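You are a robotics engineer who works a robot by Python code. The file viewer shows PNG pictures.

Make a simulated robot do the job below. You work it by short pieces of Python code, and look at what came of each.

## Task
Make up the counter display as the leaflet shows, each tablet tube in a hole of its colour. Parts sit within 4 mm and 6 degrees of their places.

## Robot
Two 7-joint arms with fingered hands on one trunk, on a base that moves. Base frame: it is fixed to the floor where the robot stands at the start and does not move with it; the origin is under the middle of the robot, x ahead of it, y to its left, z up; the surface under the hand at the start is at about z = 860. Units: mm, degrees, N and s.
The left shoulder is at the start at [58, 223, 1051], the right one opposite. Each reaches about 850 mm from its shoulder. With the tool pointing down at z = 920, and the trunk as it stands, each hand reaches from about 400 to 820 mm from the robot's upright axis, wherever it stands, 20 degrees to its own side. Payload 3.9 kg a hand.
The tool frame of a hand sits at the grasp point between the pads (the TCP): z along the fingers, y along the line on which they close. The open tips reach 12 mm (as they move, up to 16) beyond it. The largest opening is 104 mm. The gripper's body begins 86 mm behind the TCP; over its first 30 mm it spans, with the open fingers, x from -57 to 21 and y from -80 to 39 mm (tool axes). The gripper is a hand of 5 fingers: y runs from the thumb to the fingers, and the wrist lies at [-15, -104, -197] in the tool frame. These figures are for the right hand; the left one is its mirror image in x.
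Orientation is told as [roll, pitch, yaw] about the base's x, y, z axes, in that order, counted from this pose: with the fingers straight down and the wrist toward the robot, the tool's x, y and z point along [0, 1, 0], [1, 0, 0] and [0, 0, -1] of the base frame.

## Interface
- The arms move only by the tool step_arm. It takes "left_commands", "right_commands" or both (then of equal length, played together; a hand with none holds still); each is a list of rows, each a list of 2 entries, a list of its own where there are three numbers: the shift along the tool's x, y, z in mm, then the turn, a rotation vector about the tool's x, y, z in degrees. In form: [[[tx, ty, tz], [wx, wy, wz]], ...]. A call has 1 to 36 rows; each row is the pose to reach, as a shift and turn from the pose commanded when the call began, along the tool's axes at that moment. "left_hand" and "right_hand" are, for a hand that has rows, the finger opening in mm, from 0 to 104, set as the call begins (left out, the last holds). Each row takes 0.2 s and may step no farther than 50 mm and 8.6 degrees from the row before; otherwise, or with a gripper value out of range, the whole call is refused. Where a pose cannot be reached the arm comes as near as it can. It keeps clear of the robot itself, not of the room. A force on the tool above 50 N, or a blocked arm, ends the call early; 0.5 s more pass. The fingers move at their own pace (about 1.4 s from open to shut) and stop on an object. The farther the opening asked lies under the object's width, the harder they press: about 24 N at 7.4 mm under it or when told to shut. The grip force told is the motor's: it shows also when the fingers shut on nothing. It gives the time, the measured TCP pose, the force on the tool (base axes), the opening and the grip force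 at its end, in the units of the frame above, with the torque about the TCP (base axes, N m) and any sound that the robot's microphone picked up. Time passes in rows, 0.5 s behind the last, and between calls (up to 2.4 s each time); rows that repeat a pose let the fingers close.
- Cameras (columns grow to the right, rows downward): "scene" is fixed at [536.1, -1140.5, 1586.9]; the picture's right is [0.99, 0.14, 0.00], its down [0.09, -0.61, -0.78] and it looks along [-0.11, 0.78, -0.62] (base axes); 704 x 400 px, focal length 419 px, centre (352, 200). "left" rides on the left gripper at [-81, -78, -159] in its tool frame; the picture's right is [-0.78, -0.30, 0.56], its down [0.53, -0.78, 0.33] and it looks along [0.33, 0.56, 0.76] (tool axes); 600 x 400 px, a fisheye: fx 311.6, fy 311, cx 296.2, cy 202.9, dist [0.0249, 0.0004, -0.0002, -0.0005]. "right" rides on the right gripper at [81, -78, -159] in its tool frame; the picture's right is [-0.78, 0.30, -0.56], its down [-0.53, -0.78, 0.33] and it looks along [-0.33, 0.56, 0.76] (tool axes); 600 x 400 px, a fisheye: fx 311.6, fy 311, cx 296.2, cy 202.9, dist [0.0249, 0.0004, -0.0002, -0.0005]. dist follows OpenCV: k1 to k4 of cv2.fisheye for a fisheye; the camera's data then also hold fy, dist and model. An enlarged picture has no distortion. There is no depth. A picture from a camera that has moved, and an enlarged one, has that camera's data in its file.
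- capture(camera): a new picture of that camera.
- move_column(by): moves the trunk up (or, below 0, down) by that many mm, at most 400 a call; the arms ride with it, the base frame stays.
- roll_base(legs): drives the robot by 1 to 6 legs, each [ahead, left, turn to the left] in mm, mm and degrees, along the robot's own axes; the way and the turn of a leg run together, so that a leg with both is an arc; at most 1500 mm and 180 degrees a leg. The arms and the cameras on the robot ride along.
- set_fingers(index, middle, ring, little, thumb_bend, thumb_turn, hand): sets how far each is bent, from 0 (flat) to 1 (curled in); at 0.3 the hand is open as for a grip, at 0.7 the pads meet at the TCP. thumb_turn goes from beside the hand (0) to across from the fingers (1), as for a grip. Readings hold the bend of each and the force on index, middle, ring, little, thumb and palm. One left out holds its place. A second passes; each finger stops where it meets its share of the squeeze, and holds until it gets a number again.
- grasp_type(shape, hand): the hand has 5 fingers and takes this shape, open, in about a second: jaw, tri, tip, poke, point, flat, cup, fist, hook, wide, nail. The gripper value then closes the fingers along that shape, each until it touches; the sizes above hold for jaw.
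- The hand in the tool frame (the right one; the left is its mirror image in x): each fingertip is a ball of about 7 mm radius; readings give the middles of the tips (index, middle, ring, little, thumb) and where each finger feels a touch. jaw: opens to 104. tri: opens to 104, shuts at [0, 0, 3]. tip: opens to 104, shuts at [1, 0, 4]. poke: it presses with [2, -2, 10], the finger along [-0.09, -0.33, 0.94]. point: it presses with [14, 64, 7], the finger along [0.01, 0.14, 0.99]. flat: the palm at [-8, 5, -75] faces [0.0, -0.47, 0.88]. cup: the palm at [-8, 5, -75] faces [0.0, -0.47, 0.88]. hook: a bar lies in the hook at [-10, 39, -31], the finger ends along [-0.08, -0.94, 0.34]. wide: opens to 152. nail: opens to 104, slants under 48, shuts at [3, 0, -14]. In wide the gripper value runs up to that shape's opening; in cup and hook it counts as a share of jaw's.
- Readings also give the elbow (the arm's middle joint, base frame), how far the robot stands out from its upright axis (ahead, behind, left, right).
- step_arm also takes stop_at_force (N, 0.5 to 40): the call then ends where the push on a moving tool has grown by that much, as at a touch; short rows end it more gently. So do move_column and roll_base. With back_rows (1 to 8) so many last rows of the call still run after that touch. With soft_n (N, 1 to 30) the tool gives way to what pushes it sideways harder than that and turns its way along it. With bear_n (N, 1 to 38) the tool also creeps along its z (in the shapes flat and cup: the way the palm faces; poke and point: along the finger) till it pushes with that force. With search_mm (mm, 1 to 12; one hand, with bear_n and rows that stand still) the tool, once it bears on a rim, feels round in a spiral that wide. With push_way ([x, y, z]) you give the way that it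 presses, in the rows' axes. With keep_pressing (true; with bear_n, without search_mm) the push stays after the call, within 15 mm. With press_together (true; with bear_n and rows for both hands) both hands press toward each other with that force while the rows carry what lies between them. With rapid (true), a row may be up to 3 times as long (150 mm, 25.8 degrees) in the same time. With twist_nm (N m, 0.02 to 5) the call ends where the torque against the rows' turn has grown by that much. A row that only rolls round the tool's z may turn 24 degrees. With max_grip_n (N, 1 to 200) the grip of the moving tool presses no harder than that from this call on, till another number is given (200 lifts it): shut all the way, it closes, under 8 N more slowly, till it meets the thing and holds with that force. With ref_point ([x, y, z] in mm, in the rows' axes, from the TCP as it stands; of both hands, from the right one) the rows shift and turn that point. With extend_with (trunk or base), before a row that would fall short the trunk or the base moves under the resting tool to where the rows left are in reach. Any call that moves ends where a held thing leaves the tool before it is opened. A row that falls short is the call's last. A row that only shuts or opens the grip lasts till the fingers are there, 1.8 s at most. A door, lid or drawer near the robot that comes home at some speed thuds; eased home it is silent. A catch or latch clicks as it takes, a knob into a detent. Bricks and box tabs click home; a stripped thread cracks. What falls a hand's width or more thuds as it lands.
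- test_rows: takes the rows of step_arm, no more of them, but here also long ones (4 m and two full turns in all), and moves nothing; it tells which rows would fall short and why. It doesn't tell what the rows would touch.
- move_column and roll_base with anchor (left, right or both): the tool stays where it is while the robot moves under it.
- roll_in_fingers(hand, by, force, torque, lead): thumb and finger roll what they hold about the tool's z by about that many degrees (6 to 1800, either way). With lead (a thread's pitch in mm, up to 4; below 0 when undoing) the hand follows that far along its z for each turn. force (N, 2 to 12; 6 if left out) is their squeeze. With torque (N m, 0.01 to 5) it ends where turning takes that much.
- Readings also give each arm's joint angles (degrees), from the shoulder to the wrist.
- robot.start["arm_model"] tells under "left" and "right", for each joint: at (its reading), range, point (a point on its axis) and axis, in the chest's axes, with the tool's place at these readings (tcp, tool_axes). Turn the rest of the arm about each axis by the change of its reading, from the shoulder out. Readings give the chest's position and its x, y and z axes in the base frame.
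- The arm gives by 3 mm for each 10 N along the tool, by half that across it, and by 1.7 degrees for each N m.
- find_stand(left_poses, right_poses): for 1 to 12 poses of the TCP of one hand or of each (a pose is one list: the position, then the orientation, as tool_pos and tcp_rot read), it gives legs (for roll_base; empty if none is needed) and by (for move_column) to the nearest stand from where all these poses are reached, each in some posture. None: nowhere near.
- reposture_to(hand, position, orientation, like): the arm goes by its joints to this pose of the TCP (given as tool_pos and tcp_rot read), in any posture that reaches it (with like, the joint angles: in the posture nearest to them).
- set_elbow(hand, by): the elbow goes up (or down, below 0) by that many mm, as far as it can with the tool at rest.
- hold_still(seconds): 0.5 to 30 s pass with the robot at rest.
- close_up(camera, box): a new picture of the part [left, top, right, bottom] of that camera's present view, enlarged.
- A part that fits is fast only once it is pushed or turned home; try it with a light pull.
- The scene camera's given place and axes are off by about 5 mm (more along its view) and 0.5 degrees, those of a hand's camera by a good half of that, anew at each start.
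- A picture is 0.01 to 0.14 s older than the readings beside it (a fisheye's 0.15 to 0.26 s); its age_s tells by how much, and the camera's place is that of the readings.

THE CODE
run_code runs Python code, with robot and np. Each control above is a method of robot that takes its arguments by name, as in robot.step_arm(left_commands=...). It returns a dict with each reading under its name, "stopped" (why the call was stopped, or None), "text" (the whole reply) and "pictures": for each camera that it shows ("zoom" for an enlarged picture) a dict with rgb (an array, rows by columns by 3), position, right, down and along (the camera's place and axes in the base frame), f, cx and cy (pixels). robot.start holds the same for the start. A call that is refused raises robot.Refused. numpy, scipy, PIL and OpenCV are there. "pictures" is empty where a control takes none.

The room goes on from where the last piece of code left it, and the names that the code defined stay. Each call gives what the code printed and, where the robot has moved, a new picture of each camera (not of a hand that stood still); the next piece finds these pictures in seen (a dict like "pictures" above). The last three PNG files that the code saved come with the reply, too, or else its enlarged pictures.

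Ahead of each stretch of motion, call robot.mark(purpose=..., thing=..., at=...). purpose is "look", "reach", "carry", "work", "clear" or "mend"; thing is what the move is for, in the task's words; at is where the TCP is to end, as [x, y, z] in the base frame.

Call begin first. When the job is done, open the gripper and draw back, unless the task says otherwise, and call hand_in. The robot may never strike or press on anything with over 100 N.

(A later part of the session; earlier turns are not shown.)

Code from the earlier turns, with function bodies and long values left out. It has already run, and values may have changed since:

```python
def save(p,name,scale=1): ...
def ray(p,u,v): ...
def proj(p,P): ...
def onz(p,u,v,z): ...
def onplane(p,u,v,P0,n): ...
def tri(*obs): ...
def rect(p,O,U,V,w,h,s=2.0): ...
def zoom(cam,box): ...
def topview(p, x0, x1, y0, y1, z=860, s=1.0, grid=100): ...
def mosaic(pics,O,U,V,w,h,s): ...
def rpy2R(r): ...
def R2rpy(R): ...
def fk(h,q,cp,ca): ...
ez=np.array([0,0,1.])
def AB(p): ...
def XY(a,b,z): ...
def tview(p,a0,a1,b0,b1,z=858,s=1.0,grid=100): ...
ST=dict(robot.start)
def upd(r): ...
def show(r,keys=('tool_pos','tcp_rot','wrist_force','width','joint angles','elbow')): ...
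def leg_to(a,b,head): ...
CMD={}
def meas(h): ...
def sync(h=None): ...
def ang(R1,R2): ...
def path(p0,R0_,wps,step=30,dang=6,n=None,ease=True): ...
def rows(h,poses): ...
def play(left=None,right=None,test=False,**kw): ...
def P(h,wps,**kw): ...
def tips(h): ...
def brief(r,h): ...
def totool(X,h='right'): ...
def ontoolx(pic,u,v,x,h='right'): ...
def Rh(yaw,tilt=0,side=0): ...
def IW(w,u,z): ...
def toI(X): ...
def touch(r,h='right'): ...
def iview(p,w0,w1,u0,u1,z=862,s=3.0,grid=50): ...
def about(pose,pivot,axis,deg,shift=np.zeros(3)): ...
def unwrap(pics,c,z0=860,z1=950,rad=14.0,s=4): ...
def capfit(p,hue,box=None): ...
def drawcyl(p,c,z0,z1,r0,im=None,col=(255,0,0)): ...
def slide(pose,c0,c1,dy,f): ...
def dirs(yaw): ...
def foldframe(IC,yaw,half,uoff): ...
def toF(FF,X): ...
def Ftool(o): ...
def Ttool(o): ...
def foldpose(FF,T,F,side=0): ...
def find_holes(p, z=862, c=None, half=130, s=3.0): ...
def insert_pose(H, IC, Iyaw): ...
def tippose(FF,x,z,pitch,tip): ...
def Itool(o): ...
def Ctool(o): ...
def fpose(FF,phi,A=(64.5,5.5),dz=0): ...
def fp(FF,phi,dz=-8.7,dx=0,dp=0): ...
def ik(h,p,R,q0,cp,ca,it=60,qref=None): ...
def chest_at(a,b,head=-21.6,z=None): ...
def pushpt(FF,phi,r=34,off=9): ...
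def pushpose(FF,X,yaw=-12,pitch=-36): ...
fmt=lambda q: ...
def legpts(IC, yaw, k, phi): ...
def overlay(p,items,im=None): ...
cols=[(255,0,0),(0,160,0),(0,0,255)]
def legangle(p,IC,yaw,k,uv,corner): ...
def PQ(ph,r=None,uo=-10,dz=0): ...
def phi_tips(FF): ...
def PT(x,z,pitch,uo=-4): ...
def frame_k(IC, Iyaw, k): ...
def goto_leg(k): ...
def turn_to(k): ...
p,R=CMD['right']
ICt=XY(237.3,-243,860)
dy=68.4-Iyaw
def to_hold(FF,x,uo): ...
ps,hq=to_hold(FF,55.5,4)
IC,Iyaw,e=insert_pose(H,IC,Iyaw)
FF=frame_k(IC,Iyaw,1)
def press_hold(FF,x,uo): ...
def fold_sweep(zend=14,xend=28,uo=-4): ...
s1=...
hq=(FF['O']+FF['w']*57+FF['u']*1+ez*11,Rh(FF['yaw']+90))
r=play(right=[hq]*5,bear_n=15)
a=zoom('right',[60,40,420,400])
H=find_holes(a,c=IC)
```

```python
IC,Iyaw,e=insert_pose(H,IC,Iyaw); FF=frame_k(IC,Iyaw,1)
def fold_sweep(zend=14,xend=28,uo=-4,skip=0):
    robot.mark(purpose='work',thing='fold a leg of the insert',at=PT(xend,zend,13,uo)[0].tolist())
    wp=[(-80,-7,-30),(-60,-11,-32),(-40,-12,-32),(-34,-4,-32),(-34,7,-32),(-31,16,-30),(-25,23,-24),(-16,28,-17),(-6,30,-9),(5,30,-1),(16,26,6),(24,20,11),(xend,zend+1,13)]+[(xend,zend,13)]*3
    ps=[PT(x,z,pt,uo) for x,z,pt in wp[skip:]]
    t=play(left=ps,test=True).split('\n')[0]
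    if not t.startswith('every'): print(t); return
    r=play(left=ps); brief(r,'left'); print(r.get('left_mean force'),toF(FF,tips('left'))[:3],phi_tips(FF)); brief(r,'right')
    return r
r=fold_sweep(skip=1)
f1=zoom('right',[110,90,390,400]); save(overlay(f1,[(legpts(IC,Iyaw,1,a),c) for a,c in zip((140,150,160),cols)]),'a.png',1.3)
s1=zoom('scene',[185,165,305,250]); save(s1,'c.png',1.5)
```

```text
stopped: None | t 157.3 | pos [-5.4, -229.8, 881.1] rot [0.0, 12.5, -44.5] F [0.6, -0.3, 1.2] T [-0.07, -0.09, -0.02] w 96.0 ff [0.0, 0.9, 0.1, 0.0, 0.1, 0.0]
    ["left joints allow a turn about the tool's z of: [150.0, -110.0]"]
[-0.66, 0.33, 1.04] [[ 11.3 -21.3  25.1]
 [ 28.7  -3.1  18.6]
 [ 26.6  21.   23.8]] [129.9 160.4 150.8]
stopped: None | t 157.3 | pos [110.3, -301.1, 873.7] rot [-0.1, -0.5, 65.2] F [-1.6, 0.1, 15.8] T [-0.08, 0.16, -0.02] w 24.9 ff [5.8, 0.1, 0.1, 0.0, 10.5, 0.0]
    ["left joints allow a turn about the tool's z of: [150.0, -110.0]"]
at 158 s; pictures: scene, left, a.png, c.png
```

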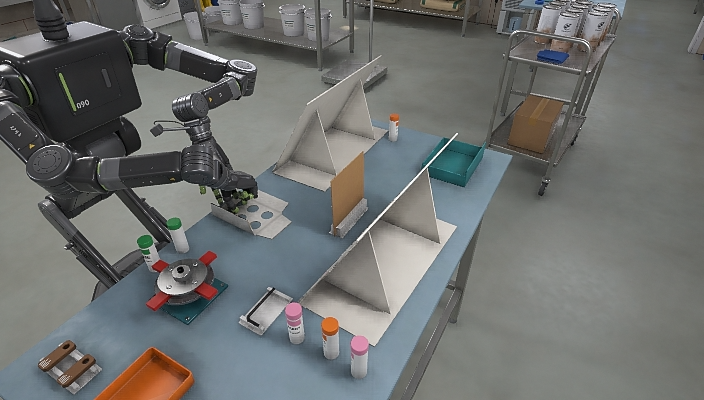

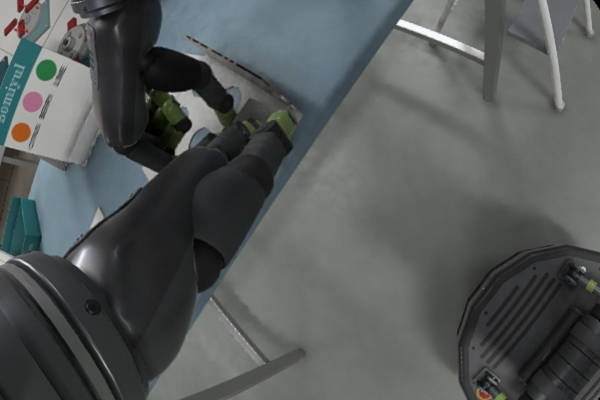

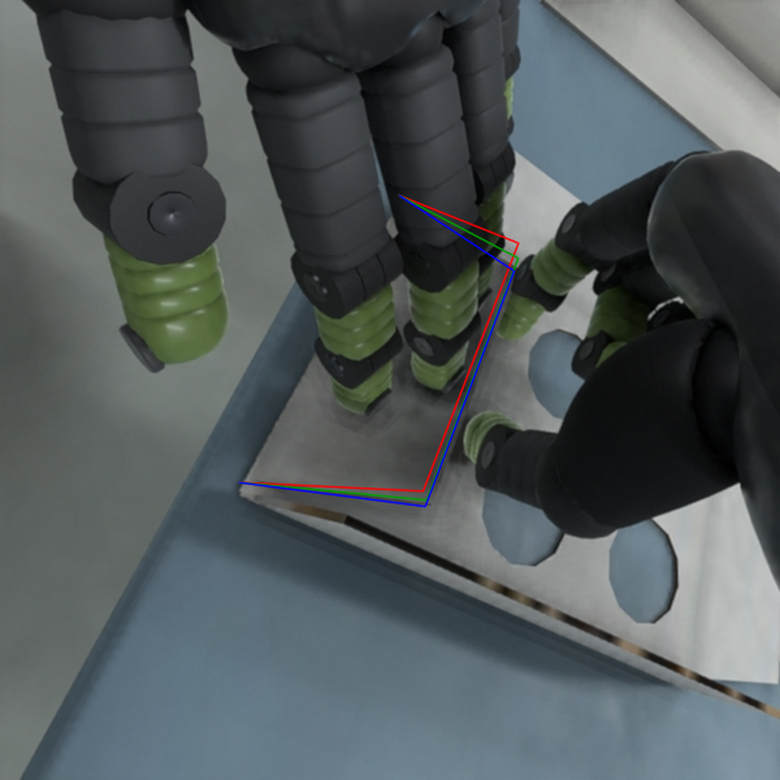

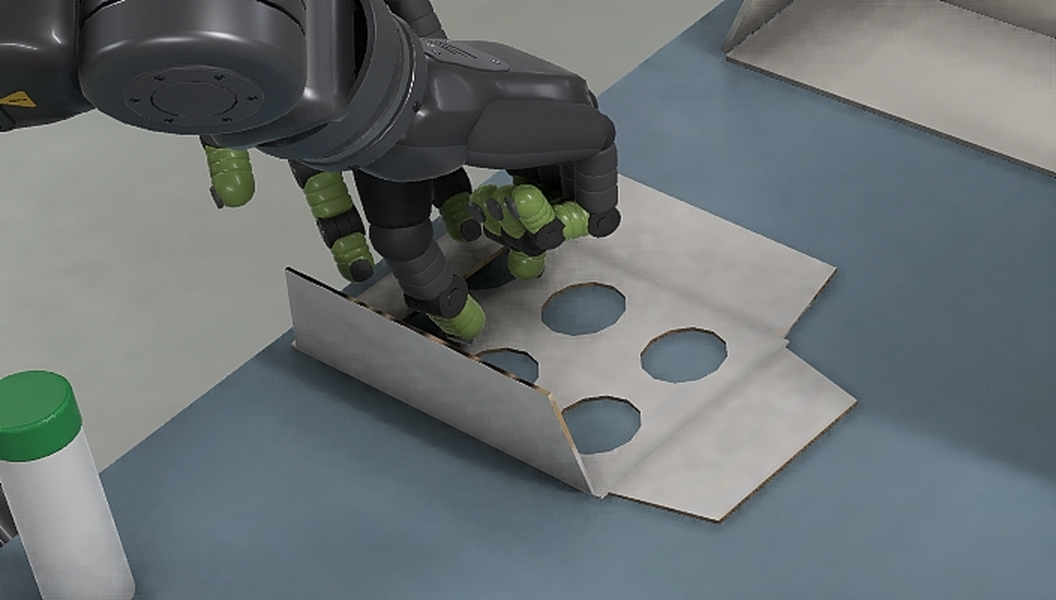

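```python
print(AB(np.array(ST['left_elbow'])),ST['left_joint angles'])
def unfold_hand():
    robot.mark(purpose='clear',thing='folded leg of the insert',at=PT(-95,0,-28)[0].tolist())
    ps=[PT(24,22,12),PT(10,30,8),PT(-12,31,2),PT(-36,28,-5),PT(-58,20,-12),PT(-76,12,-19),PT(-89,4,-25),PT(-95,0,-28)]
    r=play(left=ps); brief(r,'left'); return r
r=unfold_hand(); print(AB(np.array(ST['left_elbow'])),ST['left_joint angles'])
f2=zoom('right',[60,70,390,400])
save(overlay(f2,[(legpts(IC,Iyaw,1,a),c) for a,c in zip((80,90,100),cols)]+[(legpts(IC,Iyaw,0,a),c) for a,c in zip((80,90,100),cols)]),'b.png',1.8)
```

```text
[ -57.1  108.9 1059.7] [72.6, 27.4, -77.6, 107.2, 54.0, -83.2, 53.7]
stopped: None | t 160.4 | pos [-101.2, -195.8, 793.6] rot [0.1, -28.3, -44.3] F [-0.1, -0.3, 0.4] T [0.03, -0.04, 0.0] w 96.0 ff [0.1, 0.0, 0.0, 0.0, 0.0, 0.1]
    ["left joints allow a turn about the tool's z of: [100.0, -100.0]"]
[-171.3  164.   952.1] [42.9, 39.0, -98.3, 129.5, -30.4, -73.0, 85.8]
at 160 s; pictures: scene, left, b.png
```

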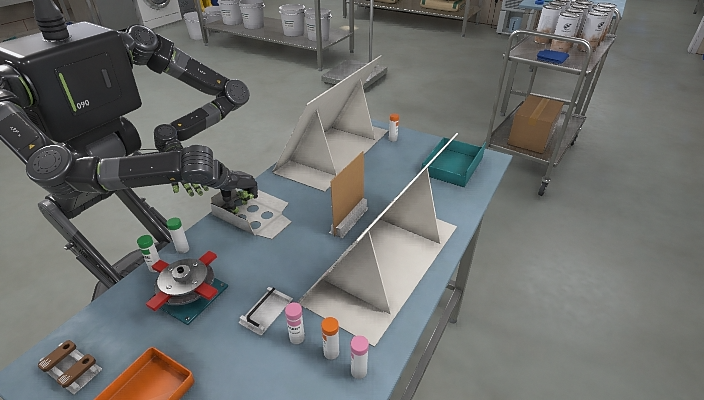

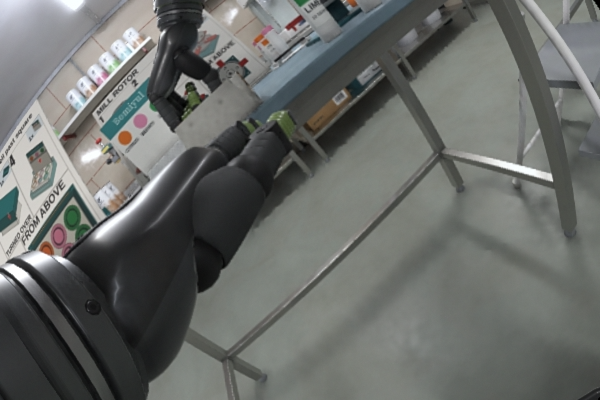

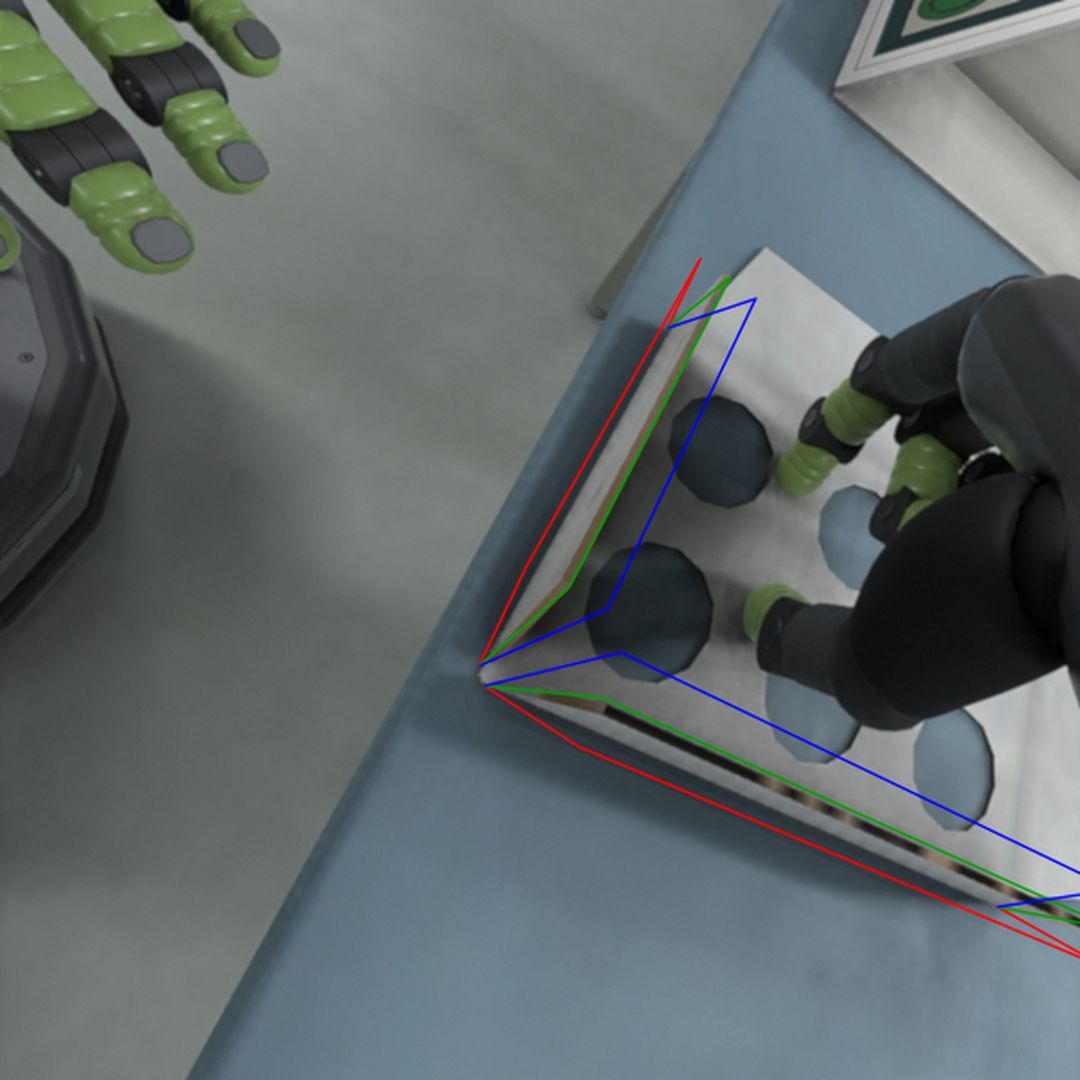

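```python
print(IC,Iyaw,CMD)
s=robot.capture(camera='scene'); r_=robot.capture(camera='right')
from PIL import Image
Image.fromarray(s['pictures']['scene']['rgb']).save('s.png'); Image.fromarray(r_['pictures']['right']['rgb']).save('r.png')
```

```text
[ 128.8 -317.5  860. ] 65.48503629824611 {'left': (array([-100.4, -196.7,  793.3]), array([[ 0.7,  0.6,  0.3],
       [ 0.7, -0.6, -0.3],
       [ 0. ,  0.5, -0.9]])), 'right': (array([ 110. , -299.7,  873.7]), array([[-0.9,  0.4,  0. ],
       [ 0.4,  0.9,  0. ],
       [-0. ,  0. , -1. ]]))}
at 160 s; pictures: s.png, r.png
```

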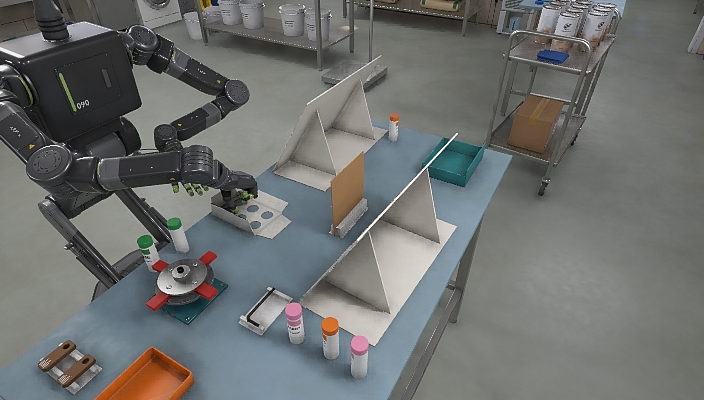

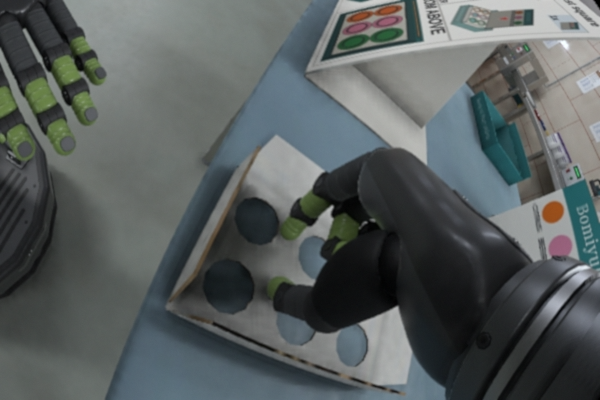

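```python
def sync_load(h):
    sync(h); p,R=CMD[h]; F=np.array(ST.get(h+'_wrist_force')); CMD[h]=(p-ez*0.55*F[2],R)
def goto_leg(k):
    FF=frame_k(IC,Iyaw,k); g=FF['O']+FF['w']*0.0+ez*35; Rg=Rh(FF['yaw'])
    robot.mark(purpose='reach',thing='folded leg of the insert',at=g.tolist())
    sync_load('right'); p,R=CMD['right']
    ps=P('right',[(np.array([*p[:2],905]),R),(np.array([*p[:2],932])*0.8+0.2*(g+ez*37),Rh(FF['yaw']+70)),(g+ez*37,Rh(FF['yaw']+6)),(g+ez*22,Rg)],step=25,dang=7)
    return ps,(g,Rg)
ps,gq=goto_leg(1)
print(len(ps),play(right=ps,test=True))
r=play(right=ps,right_hand=30); brief(r,'right'); touch(r); print(CMD['right'][0],gq[0], r['right_shape'])
```

```text
19 every row is in reach
right fingertips at the last pose, as now bent (base frame): [[77.0, -286.0, 913.0], [49.0, -291.0, 964.0], [39.0, -304.0, 973.0], [33.0, -314.0, 980.0], [38.0, -276.0, 914.0]]
stopped: None | t 164.8 | pos [56.2, -285.5, 917.1] rot [-0.2, 0.1, -24.3] F [-0.3, 0.0, -0.4] T [0.0, -0.01, 0.02] w 31.0 ff [0.0, 0.0, 0.0, 0.1, 0.1, 0.0]
    ["right joints allow a turn about the tool's z of: [110.0, -160.0]"]
   touch None 
   tips [[0.7, 20.6, 4.1], [-8.7, -4.3, -46.6], [-25.4, -6.8, -56.6], [-37.4, -9.0, -61.9], [-0.2, -22.8, 2.6]] grip 0.1 bend [0.58, 0.93, 0.95, 0.96, 0.57, 1.0]
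[  55.8 -284.2  917. ] [  55.8 -284.2  895. ] tip
at 165 s; pictures: scene, right
```

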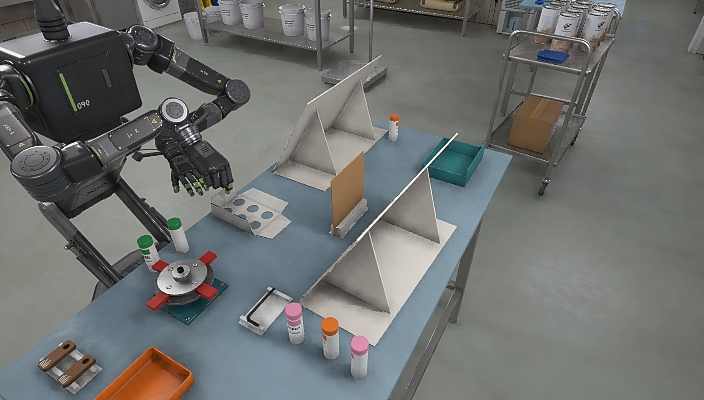

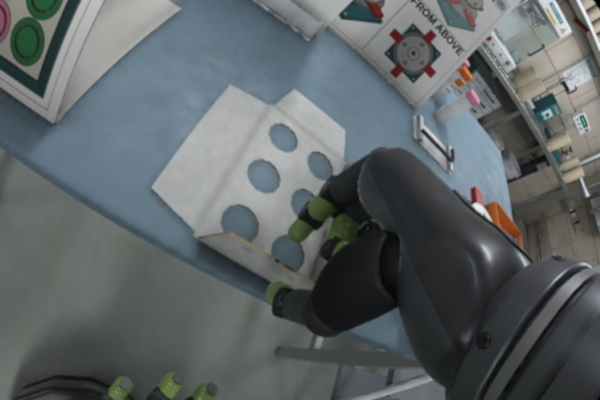

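```python
a=zoom('right',[120,60,400,320]); H=find_holes(a,c=IC); print(H); print(insert_pose(H,IC,Iyaw), IC,Iyaw)
im=overlay(a,[(legpts(IC,Iyaw,1,89),(255,0,0)),(legpts(IC,Iyaw,0,88),(255,0,0)),(legpts(IC,Iyaw,2,0),(0,255,0)),(legpts(IC,Iyaw,3,0),(0,255,0))]); save(im,'a.png')
```

```text
[[  92.4 -273.5  654.1]
 [ 139.2 -294.9  760.7]
 [ 166.1 -360.5  762.3]
 [ 186.6 -316.7  756.1]]
(array([ 129.3, -316.9,  860. ]), np.float64(65.22277154584704), np.float64(0.20233305460041606)) [ 128.8 -317.5  860. ] 65.48503629824611
at 165 s; pictures: a.png
```

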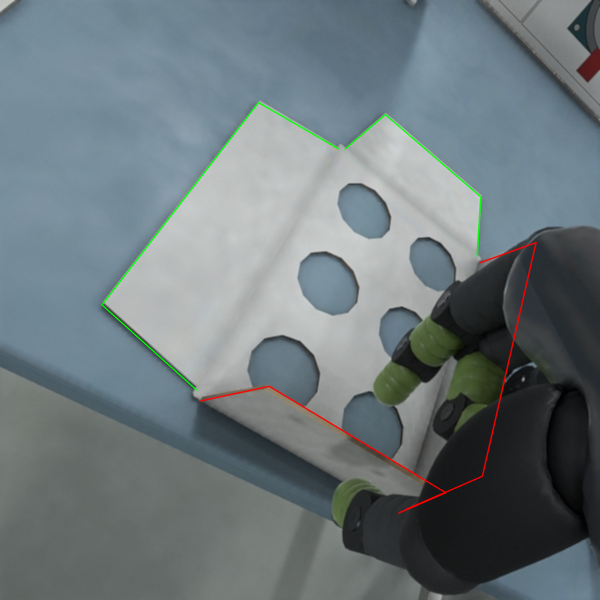

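```python
IC,Iyaw,e=insert_pose(H,IC,Iyaw)
r=play(right=P('right',[gq],n=3))
r=play(right=[CMD['right']],right_hand=0,max_grip_n=12); brief(r,'right'); touch(r)
a=zoom('right',[60,0,420,360]); 
for dy in (13,0):
    q=about((IC,np.eye(3)),gq[0],ez,dy)[0]
    H=find_holes(a,c=q); print(len(H), insert_pose(H,q,Iyaw+dy) if len(H)>1 else None)
```

```text
stopped: None | t 167.4 | pos [55.6, -284.2, 894.5] rot [-0.2, 0.1, -24.3] F [0.1, -0.6, 0.4] T [-0.02, -0.01, 0.0] w 0.1 ff [10.1, 0.0, 0.0, 0.0, 10.0, 0.1]
    ["right joints allow a turn about the tool's z of: [110.0, -150.0]"]
   touch [[1.5, -3.6, 4.0], None, None, None, [0.1, -5.1, 3.1]] 
   tips [[2.7, 2.3, 3.0], [-8.9, -3.6, -50.4], [-25.8, -6.6, -57.9], [-36.0, -9.2, -63.6], [1.2, -10.0, 3.0]] grip 11.8 bend [0.7, 0.95, 0.97, 0.98, 0.69, 1.0]
5 (array([ 130.5, -302. ,  860. ]), np.float64(75.18453039265684), np.float64(0.5683965777471798))
5 (array([ 130.6, -302.1,  860. ]), np.float64(75.19500771385344), np.float64(0.5852921880568545))
at 168 s; pictures: scene, right, 298_zoom.png
```

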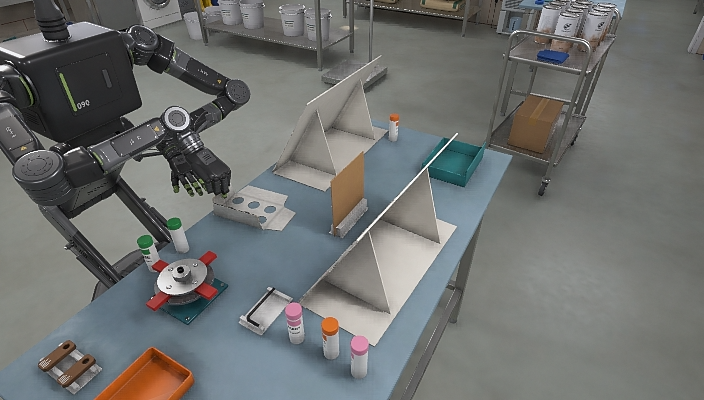

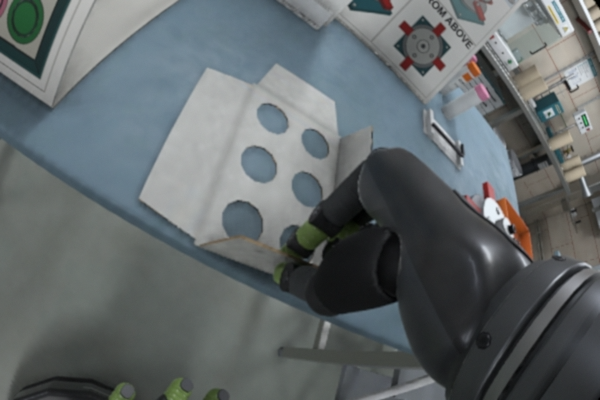

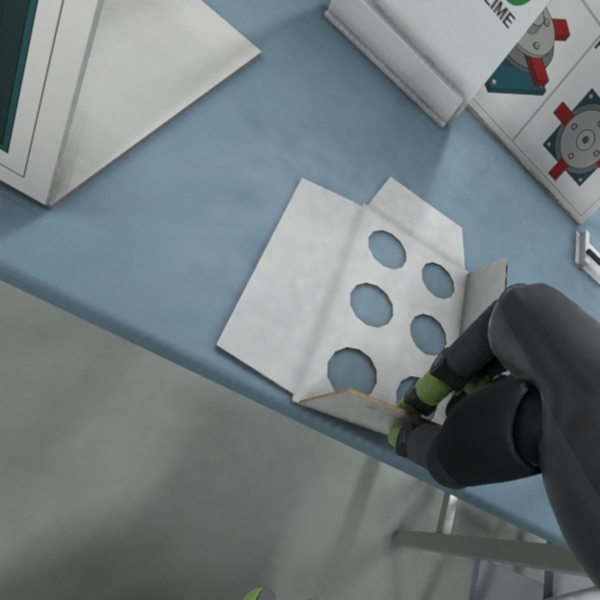

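```python
IC,Iyaw,e=insert_pose(H,q,Iyaw+10)
ps,ICt,yt=turn_to(2); print(ICt,yt,AB(np.array([p[0] for p in ps]))[[0,3,6,9,12,14]])
t=play(right=ps,test=True); print(t)
if t.startswith('every'):
    robot.mark(purpose='carry',thing='insert card, turn its next leg over the table edge',at=ps[-1][0].tolist())
    r=play(right=ps); brief(r,'right'); touch(r)
    a=zoom('right',[60,40,420,400]); H=find_holes(a,c=ICt); print(len(H),insert_pose(H,ICt,yt))
```

```text
[ 105.1 -303.   860. ] 158.4 [[ 157.  -248.   895.7]
 [ 162.1 -269.5  897. ]
 [ 173.3 -295.2  897. ]
 [ 187.5 -313.9  897. ]
 [ 204.5 -319.5  896.6]
 [ 211.1 -319.9  895. ]]
every row is in reach
right fingertips at the last pose, as now bent (base frame): [[78.0, -372.0, 891.0], [84.0, -383.0, 948.0], [97.0, -394.0, 955.0], [105.0, -401.0, 961.0], [75.0, -383.0, 892.0]]
stopped: None | t 171.2 | pos [78.1, -375.7, 894.5] rot [0.4, 0.3, 58.6] F [-0.3, -0.1, -0.2] T [0.02, -0.02, -0.01] w 0.1 ff [11.9, 0.0, 0.1, 0.0, 12.1, 0.1]
    ["right joints allow a turn about the tool's z of: [190.0, -40.0]"]
   touch [[1.8, -0.4, 3.5], None, None, None, [1.9, -3.0, 3.2]] 
   tips [[3.8, 3.0, 3.5], [-7.4, -2.7, -59.8], [-25.3, -5.2, -66.8], [-36.8, -6.0, -70.8], [1.6, -8.4, 3.1]] grip 11.9 bend [0.7, 1.0, 1.0, 1.0, 0.7, 1.0]
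5 (array([ 103.4, -303.3,  860. ]), np.float64(158.82225276572026), np.float64(0.46906212128305924))
at 171 s; pictures: scene, right, 302_zoom.png
```

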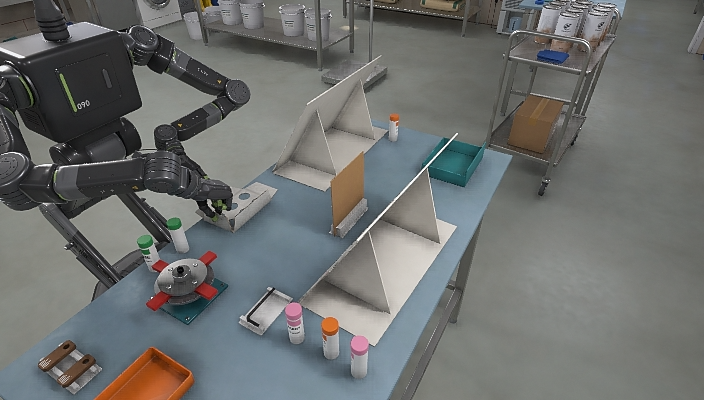

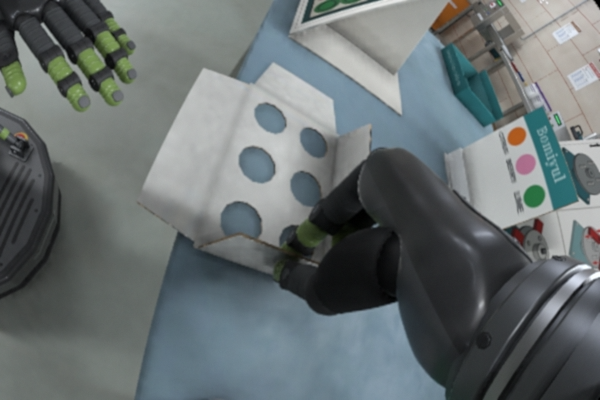

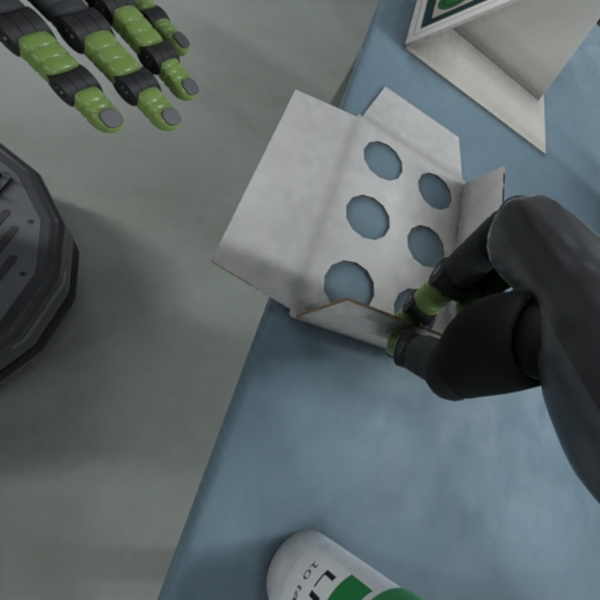

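```python
IC,Iyaw,e=insert_pose(H,ICt,yt)
FF=frame_k(IC,Iyaw,2); print(AB(FF['O']),FF['yaw'])
ps,hq=to_hold(FF,56,2); print(toF(FF,np.array([p[0] for p in ps])))
t=play(right=ps,test=True); print(t)
if t.startswith('every'):
    r=play(right=ps,right_hand=26,max_grip_n=200); brief(r,'right'); touch(r)
    r=upd(robot.set_fingers(hand='right',index=0.6,thumb_bend=0.6)); touch(r)
    a=zoom('right',[60,40,420,400]); H=find_holes(a,c=IC); print(H,insert_pose(H,IC,Iyaw) if len(H)>1 else None)
```

```text
[ 155.5 -244.3  860. ] -21.177747234279735
[[ 55.1 -76.   35. ]
 [ 55.1 -76.   41. ]
 [ 55.1 -76.   52.3]
 [ 55.1 -74.6  66.9]
 [ 55.3 -55.5  66.1]
 [ 55.6 -34.8  65.2]
 [ 55.8 -15.5  61.7]
 [ 55.9  -4.1  46.3]
 [ 56.    2.   32.3]
 [ 56.    2.   21. ]]
every row is in reach
right fingertips at the last pose, as now bent (base frame): [[106.0, -299.0, 876.0], [114.0, -309.0, 939.0], [129.0, -317.0, 946.0], [140.0, -322.0, 951.0], [104.0, -310.0, 878.0]]
stopped: None | t 174.9 | pos [106.2, -304.0, 879.6] rot [0.2, 0.7, 68.9] F [0.2, -0.3, -0.5] T [0.01, 0.02, 0.01] w 24.5 ff [0.0, 0.0, 0.0, 0.1, 0.1, 0.1]
    ["right joints allow a turn about the tool's z of: [170.0, -20.0]"]
   touch None 
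   tips [[0.0, 20.7, 4.4], [-9.2, -3.8, -47.8], [-25.0, -7.5, -55.3], [-35.2, -8.1, -62.0], [0.1, -20.6, 3.8]] grip 0.1 bend [0.59, 0.93, 0.95, 0.96, 0.61, 1.0]
   touch None 
   tips [[6.0, 20.0, 3.2], [-9.2, -3.8, -47.8], [-25.0, -7.5, -55.3], [-35.2, -8.1, -62.0], [0.1, -20.6, 3.8]] grip 0.1 bend [0.6, 0.93, 0.95, 0.96, 0.61, 1.0]
[[  65.2 -342.6  789.4]
 [  85.5 -295.   767.7]
 [ 106.1 -247.1  777.3]
 [ 109.4 -361.4  761.4]] (array([ 107.7, -304.3,  860. ]), np.float64(156.84971058561825), np.float64(0.15207493639411496))
at 176 s; pictures: scene, right, 307_zoom.png
```

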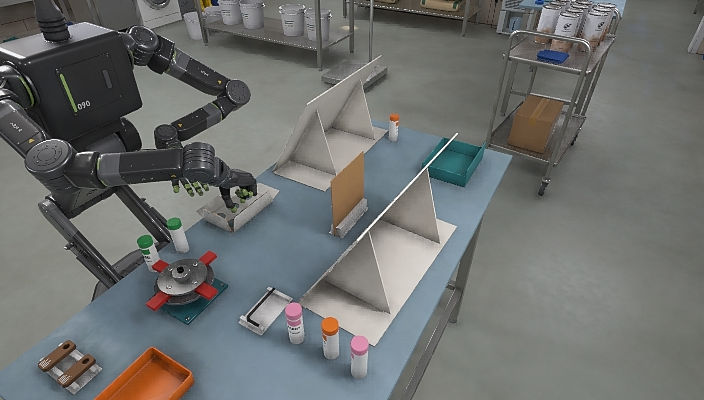

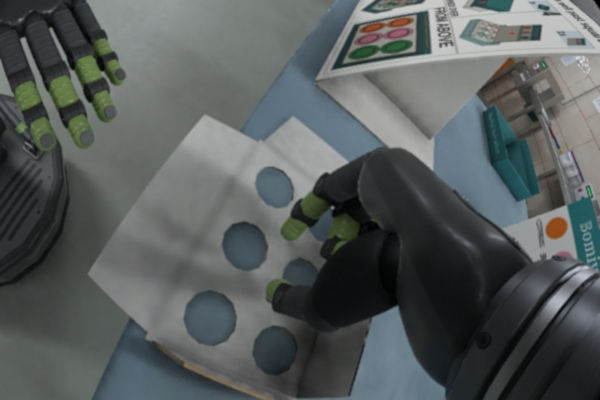

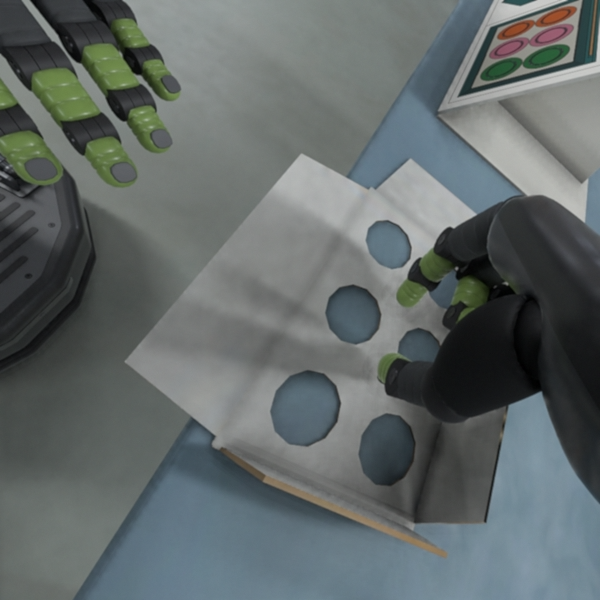

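```python
IC,Iyaw,e=insert_pose(H,IC,Iyaw)
FF=frame_k(IC,Iyaw,2); print(AB(FF['O']),FF['yaw']); print(toF(FF,tips('right')))
s=zoom('scene',[190,155,290,240]); save(overlay(s,[(legpts(IC,Iyaw,0,88),(255,0,0))]),'s.png')
l=robot.capture(camera='left')['pictures']['left']; save(l,'l.png'); print(proj(l,IC))
```

```text
[ 159.9 -241.9  860. ] -23.150289414381746
[[ 44.1  19.7  16.2]
 [ 60.3  -3.   67.4]
 [ 76.3  -6.1  74.9]
 [ 86.5  -6.2  81.6]
 [ 51.5 -20.7  16. ]]
[222.7 130.9]
at 176 s; pictures: s.png, l.png
```

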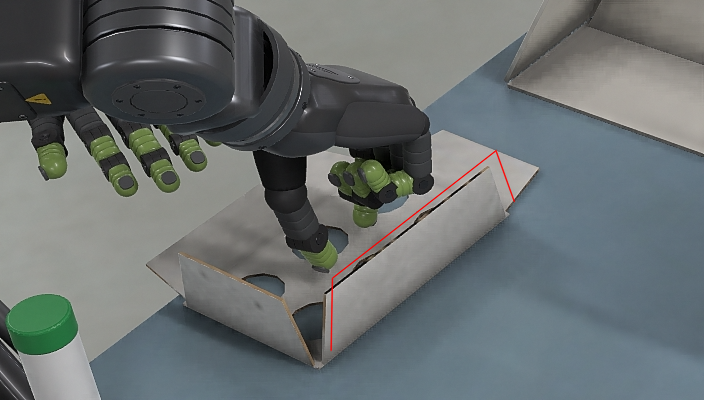

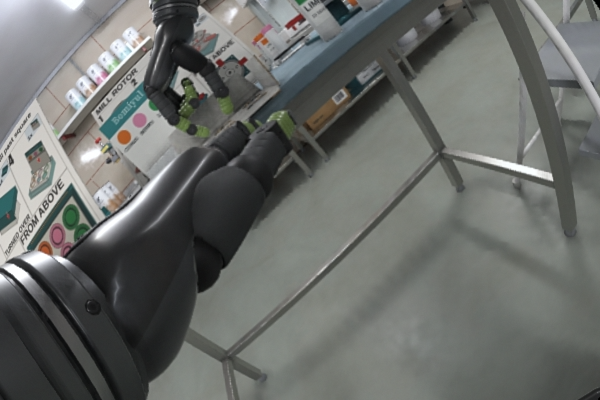

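```python
r=press_hold(FF,56,1)
if not r['stopped'] and r['right_wrist_force'][2]>8:
    r=fold_sweep()
```

```text
stopped: None | t 177.6 | pos [109.2, -305.0, 874.1] rot [0.2, 0.4, 66.9] F [-5.1, -3.5, 16.5] T [-0.09, 0.19, 0.03] w 27.1 ff [5.6, 0.1, 0.1, 0.0, 11.8, 0.1]
    ["right joints allow a turn about the tool's z of: [170.0, -20.0]"]
[[ 48.1  21.7   9.8]
 [ 54.4 -19.8  11. ]]
stopped: None | t 181.2 | pos [-3.8, -230.7, 880.1] rot [0.3, 12.6, -43.0] F [0.6, -0.7, 1.2] T [-0.13, -0.25, -0.03] w 96.0 ff [0.0, 2.0, 0.0, 0.0, 0.1, 0.1]
    ["left joints allow a turn about the tool's z of: [150.0, -110.0]"]
[-0.54, -0.3, 1.96] [[ 10.4 -21.5  23.9]
 [ 26.6  -2.7  17.4]
 [ 25.5  19.2  22. ]] [130.2 161.2 152.7]
stopped: None | t 181.2 | pos [111.1, -306.2, 873.3] rot [0.1, 0.2, 66.9] F [-2.8, -1.8, 17.5] T [-0.04, 0.14, 0.02] w 26.8 ff [7.1, 0.0, 0.1, 0.0, 10.5, 0.0]
    ["left joints allow a turn about the tool's z of: [150.0, -110.0]"]
at 181 s; pictures: scene, right, left
```

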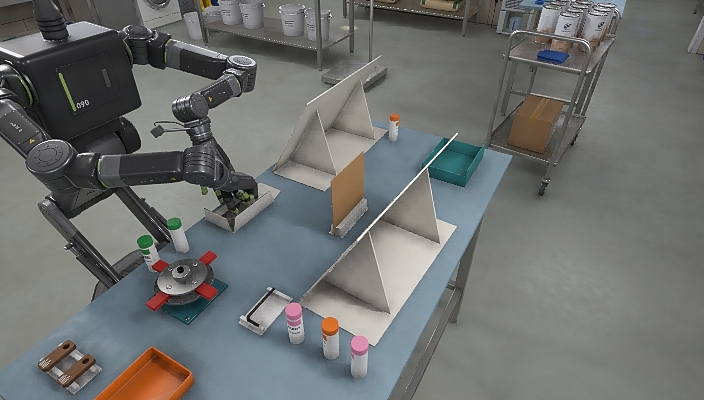

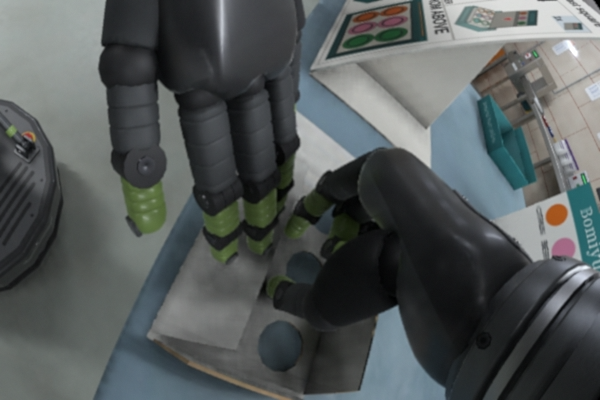

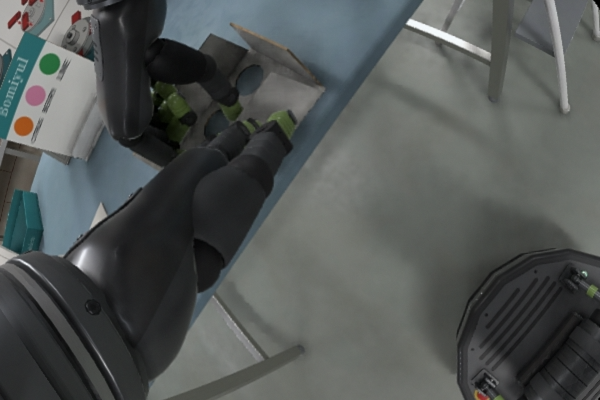

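```python
r=unfold_hand()
f2=zoom('right',[120,90,440,400]); H=find_holes(f2,c=IC); print(H)
if len(H)>1: print(insert_pose(H,IC,Iyaw)); IC,Iyaw,e=insert_pose(H,IC,Iyaw)
save(overlay(f2,[(legpts(IC,Iyaw,2,a),c) for a,c in [(80,(255,0,0)),(90,(0,255,0)),(100,(0,0,255))]]),'a.png')
```

```text
stopped: None | t 183.3 | pos [-99.7, -198.5, 793.9] rot [0.4, -28.0, -43.0] F [0.6, 0.3, 0.2] T [0.01, -0.01, -0.01] w 96.0 ff [0.1, 0.0, 0.0, 0.0, 0.0, 0.0]
    ["left joints allow a turn about the tool's z of: [110.0, -100.0]"]
[[  64.7 -340.9  792.1]
 [  85.4 -293.7  758.9]
 [ 106.6 -246.   779.8]
 [ 108.2 -360.3  762.2]]
(array([ 107.4, -303.3,  860. ]), np.float64(156.0577202355222), np.float64(0.22826603319917638))
at 183 s; pictures: scene, left, a.png
```

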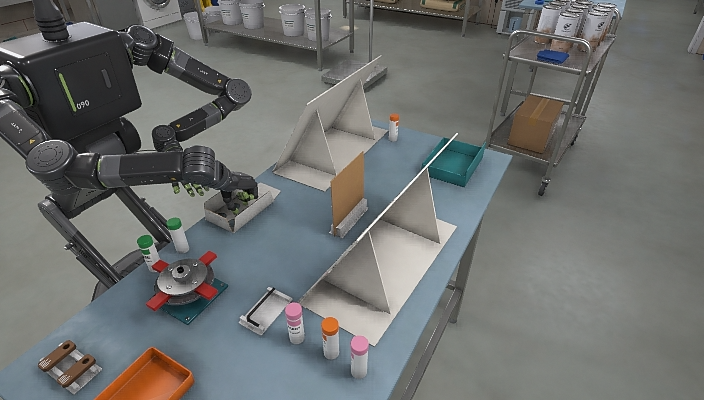

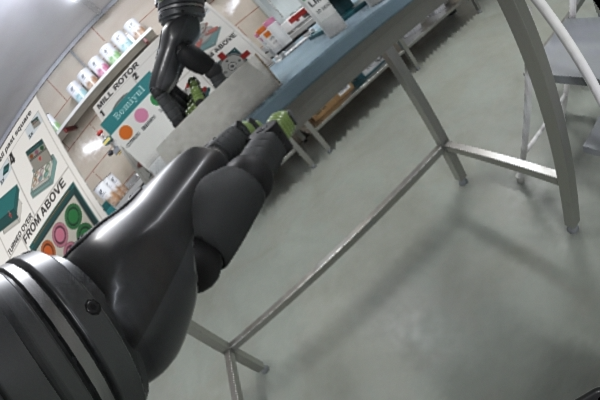

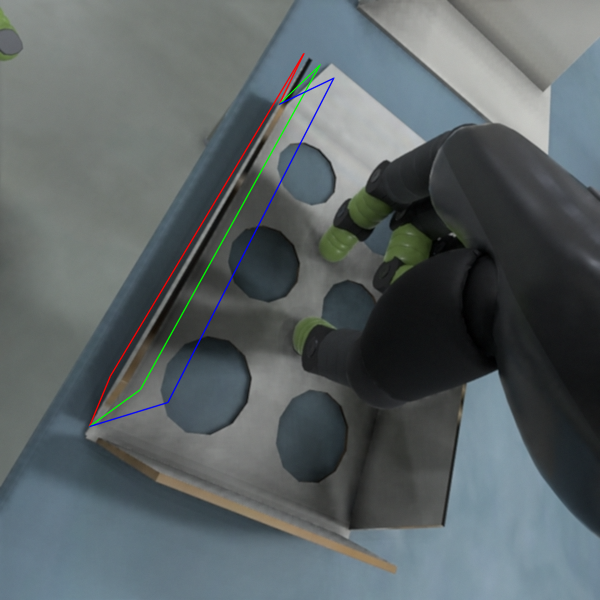

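```python
def goto_leg(k,off=0):
    FF=frame_k(IC,Iyaw,k); g=FF['O']+FF['w']*off+ez*35; Rg=Rh(FF['yaw'])
    robot.mark(purpose='reach',thing='folded leg of the insert',at=g.tolist())
    sync_load('right'); p,R=CMD['right']
    ps=P('right',[(np.array([*p[:2],908]),R),(np.array([*p[:2],934])*0.8+0.2*(g+ez*39),Rh(FF['yaw']+72)),(g+ez*39,Rh(FF['yaw']+6)),(g+ez*24,Rg),(g,Rg)],step=25,dang=7)
    return ps,(g,Rg)
ps,gq=goto_leg(2,-1.0)
t=play(right=ps,test=True); print(len(ps),t)
print(toF(frame_k(IC,Iyaw,2),np.array([p[0] for p in ps])))
if t.startswith('every'):
    r=play(right=ps,right_hand=30); brief(r,'right'); touch(r)
    a=zoom('right',[60,0,420,360]); H=find_holes(a,c=IC); print(len(H),insert_pose(H,IC,Iyaw) if len(H)>1 else None)
```

```text
21 every row is in reach
right fingertips at the last pose, as now bent (base frame): [[81.0, -285.0, 890.0], [52.0, -287.0, 942.0], [43.0, -301.0, 950.0], [37.0, -311.0, 957.0], [42.0, -273.0, 892.0]]
[[56.7 -1.  15.2]
 [56.7 -1.  28.2]
 [56.7 -1.  43.4]
 [54.5 -1.  52.9]
 [51.3 -0.9 60.1]
 [47.8 -0.9 67.9]
 [44.  -0.8 74. ]
 [39.7 -0.7 74. ]
 [35.2 -0.7 74. ]
 [30.7 -0.6 74. ]
 [26.1 -0.5 74. ]
 [21.6 -0.4 74. ]
 [17.1 -0.3 74. ]
 [12.8 -0.3 74. ]
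 [ 8.6 -0.2 74. ]
 [ 4.7 -0.1 74. ]
 [ 1.  -0.  74. ]
 [-1.  -0.  69.4]
 [-1.  -0.  58.6]
 [-1.  -0.  45.6]
 [-1.  -0.  35. ]]
stopped: None | t 187.9 | pos [59.9, -281.5, 893.6] rot [0.1, 0.0, -23.9] F [0.9, -0.4, 0.1] T [0.0, -0.01, 0.0] w 30.9 ff [0.0, 0.0, 0.0, 0.1, 0.0, 0.0]
    ["right joints allow a turn about the tool's z of: [110.0, -150.0]"]
   touch None 
   tips [[0.3, 21.6, 3.9], [-9.2, -3.8, -47.8], [-25.0, -7.5, -55.3], [-35.2, -8.1, -62.0], [-0.1, -22.7, 2.9]] grip 0.0 bend [0.58, 0.93, 0.95, 0.96, 0.59, 1.0]
3 (array([ 106.9, -300.9,  860. ]), np.float64(155.71722927408558), np.float64(0.7028984739760062))
at 188 s; pictures: scene, right, 320_zoom.png
```

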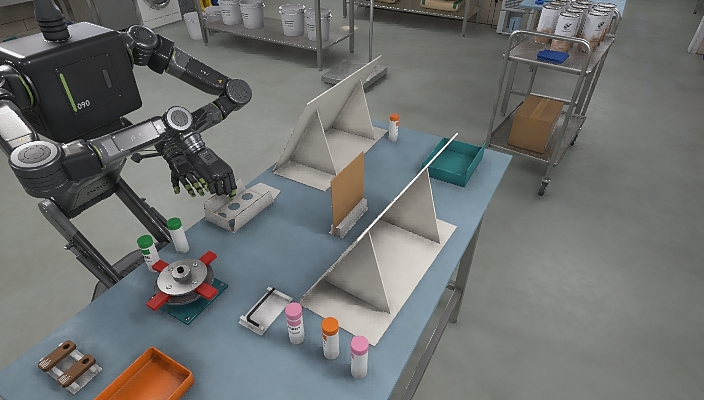

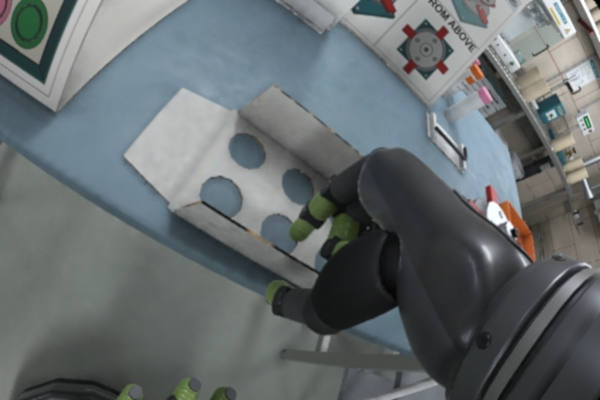

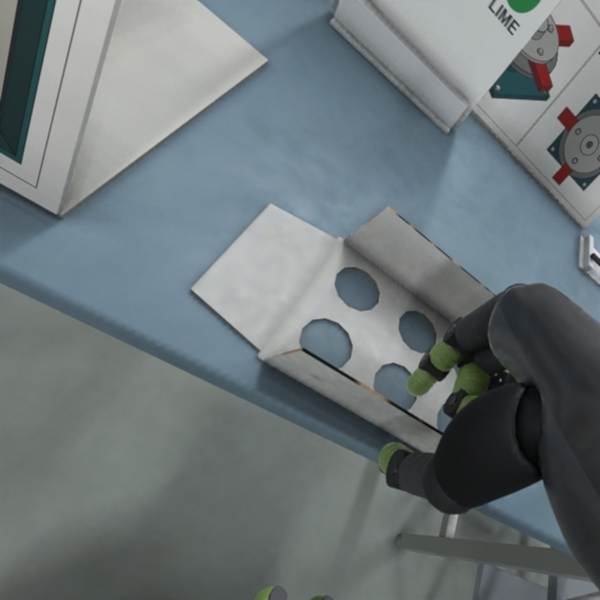

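```python
r=play(right=[CMD['right']],right_hand=0,max_grip_n=12); brief(r,'right'); touch(r)
a=zoom('right',[60,0,420,360]); q=about((IC,np.eye(3)),gq[0],ez,10)[0]
H=find_holes(a,c=q); print(len(H), insert_pose(H,q,Iyaw+10) if len(H)>1 else None)
if len(H)>=3:
    IC,Iyaw,e=insert_pose(H,q,Iyaw+10)
    ps,ICt,yt=turn_to(3); print(ICt,yt,AB(np.array([p[0] for p in ps]))[[0,3,6,9,12,14]])
    t=play(right=ps,test=True); print(t)
    if t.startswith('every') and e<1.5:
        robot.mark(purpose='carry',thing='insert card, turn its last leg over the table edge',at=ps[-1][0].tolist())
        r=play(right=ps); brief(r,'right'); touch(r)
        a=zoom('right',[60,0,420,360]); H=find_holes(a,c=ICt); print(len(H),insert_pose(H,ICt,yt))
```

```text
stopped: None | t 189.7 | pos [59.8, -281.5, 894.0] rot [0.2, 0.0, -23.9] F [0.3, 0.2, 0.3] T [0.02, -0.05, -0.02] w 0.0 ff [6.5, 0.0, 0.0, 0.0, 6.4, 0.0]
    ["right joints allow a turn about the tool's z of: [110.0, -150.0]"]
   touch [[2.3, -0.1, 4.0], None, None, None, [1.3, -2.1, 1.8]] 
   tips [[3.3, 5.3, 4.4], [-8.2, -3.1, -47.4], [-25.2, -6.9, -56.4], [-35.4, -7.7, -63.1], [0.7, -7.4, 2.9]] grip 12.1 bend [0.7, 0.94, 0.96, 0.97, 0.71, 1.0]
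5 (array([ 113.9, -277.3,  860. ]), np.float64(-178.66480890496516), np.float64(0.41467996586885647))
[ 131.2 -313.3  860. ] 248.4 [[ 168.7 -253.4  895.7]
 [ 248.3 -273.9  897. ]
 [ 279.6 -198.   897. ]
 [ 197.3 -215.2  897. ]
 [ 210.5 -289.9  896.6]
 [ 240.4 -298.2  895. ]]
right hand would fall short: row 5, 6, 7, 8, 9, 10 (row 5: joint 4 at its end (1 is at the shoulder); short by 27.0 mm and 24.0 degrees; another posture of the arm reaches the last pose; with extend_with the robot looks for a place from which the rows are in reach)
right fingertips at the last pose, as now bent (base frame): [[106.0, -361.0, 894.0], [118.0, -374.0, 948.0], [126.0, -388.0, 955.0], [134.0, -396.0, 961.0], [119.0, -366.0, 896.0]]
at 190 s; pictures: scene, right, 323_zoom.png
```

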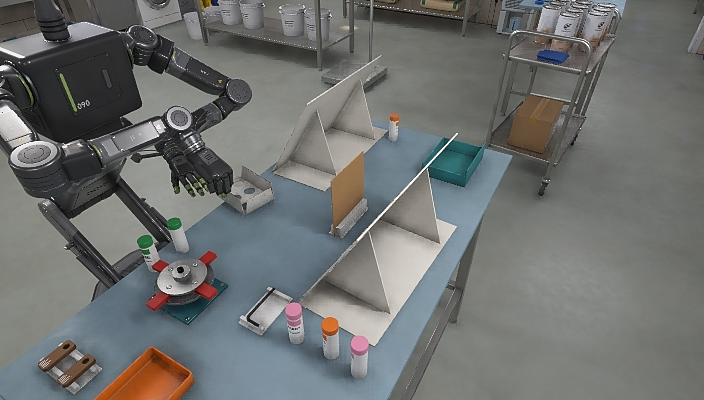

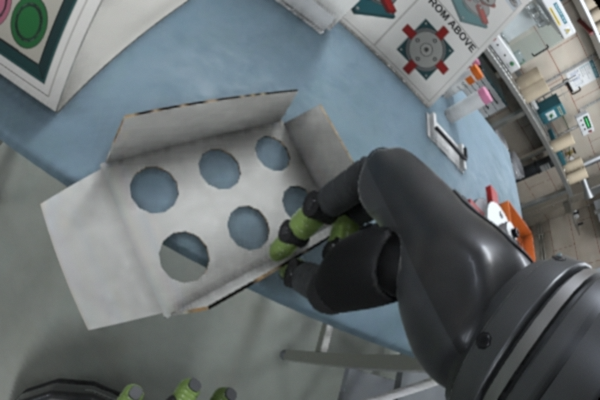

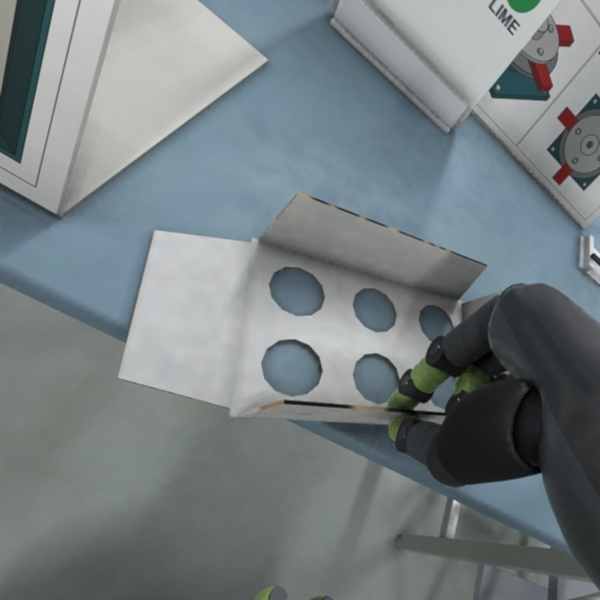

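```python
a=zoom('right',[20,40,400,400]); q=about((IC,np.eye(3)),gq[0],ez,20)[0]
H=find_holes(a,c=q); print(H); x=insert_pose(H,q,201); print(x,AB(x[0]))
rr=robot.capture(camera='right'); print({k:v for k,v in rr.items() if k not in('pictures','text')})
ICn,yn=x[0],x[1]%360
save(overlay(a,[(legpts(ICn,yn,2,84),(255,0,0)),(legpts(ICn,yn,0,88),(255,0,0)),(legpts(ICn,yn,1,89),(255,0,0)),(legpts(ICn,yn,3,0),(0,255,0))]),'a.png')
```

```text
[[  87.7 -266.   754.6]
 [ 102.7 -197.1  765.5]
 [ 128.6 -241.8  750.7]
 [ 154.6 -286.8  735. ]]
(array([ 108., -254.,  860.]), np.float64(-149.83268439182004), np.float64(0.4274774617681203)) [ 193.9 -196.4  860. ]
{'stopped': None, 'taken': ''}
at 190 s; pictures: a.png
```

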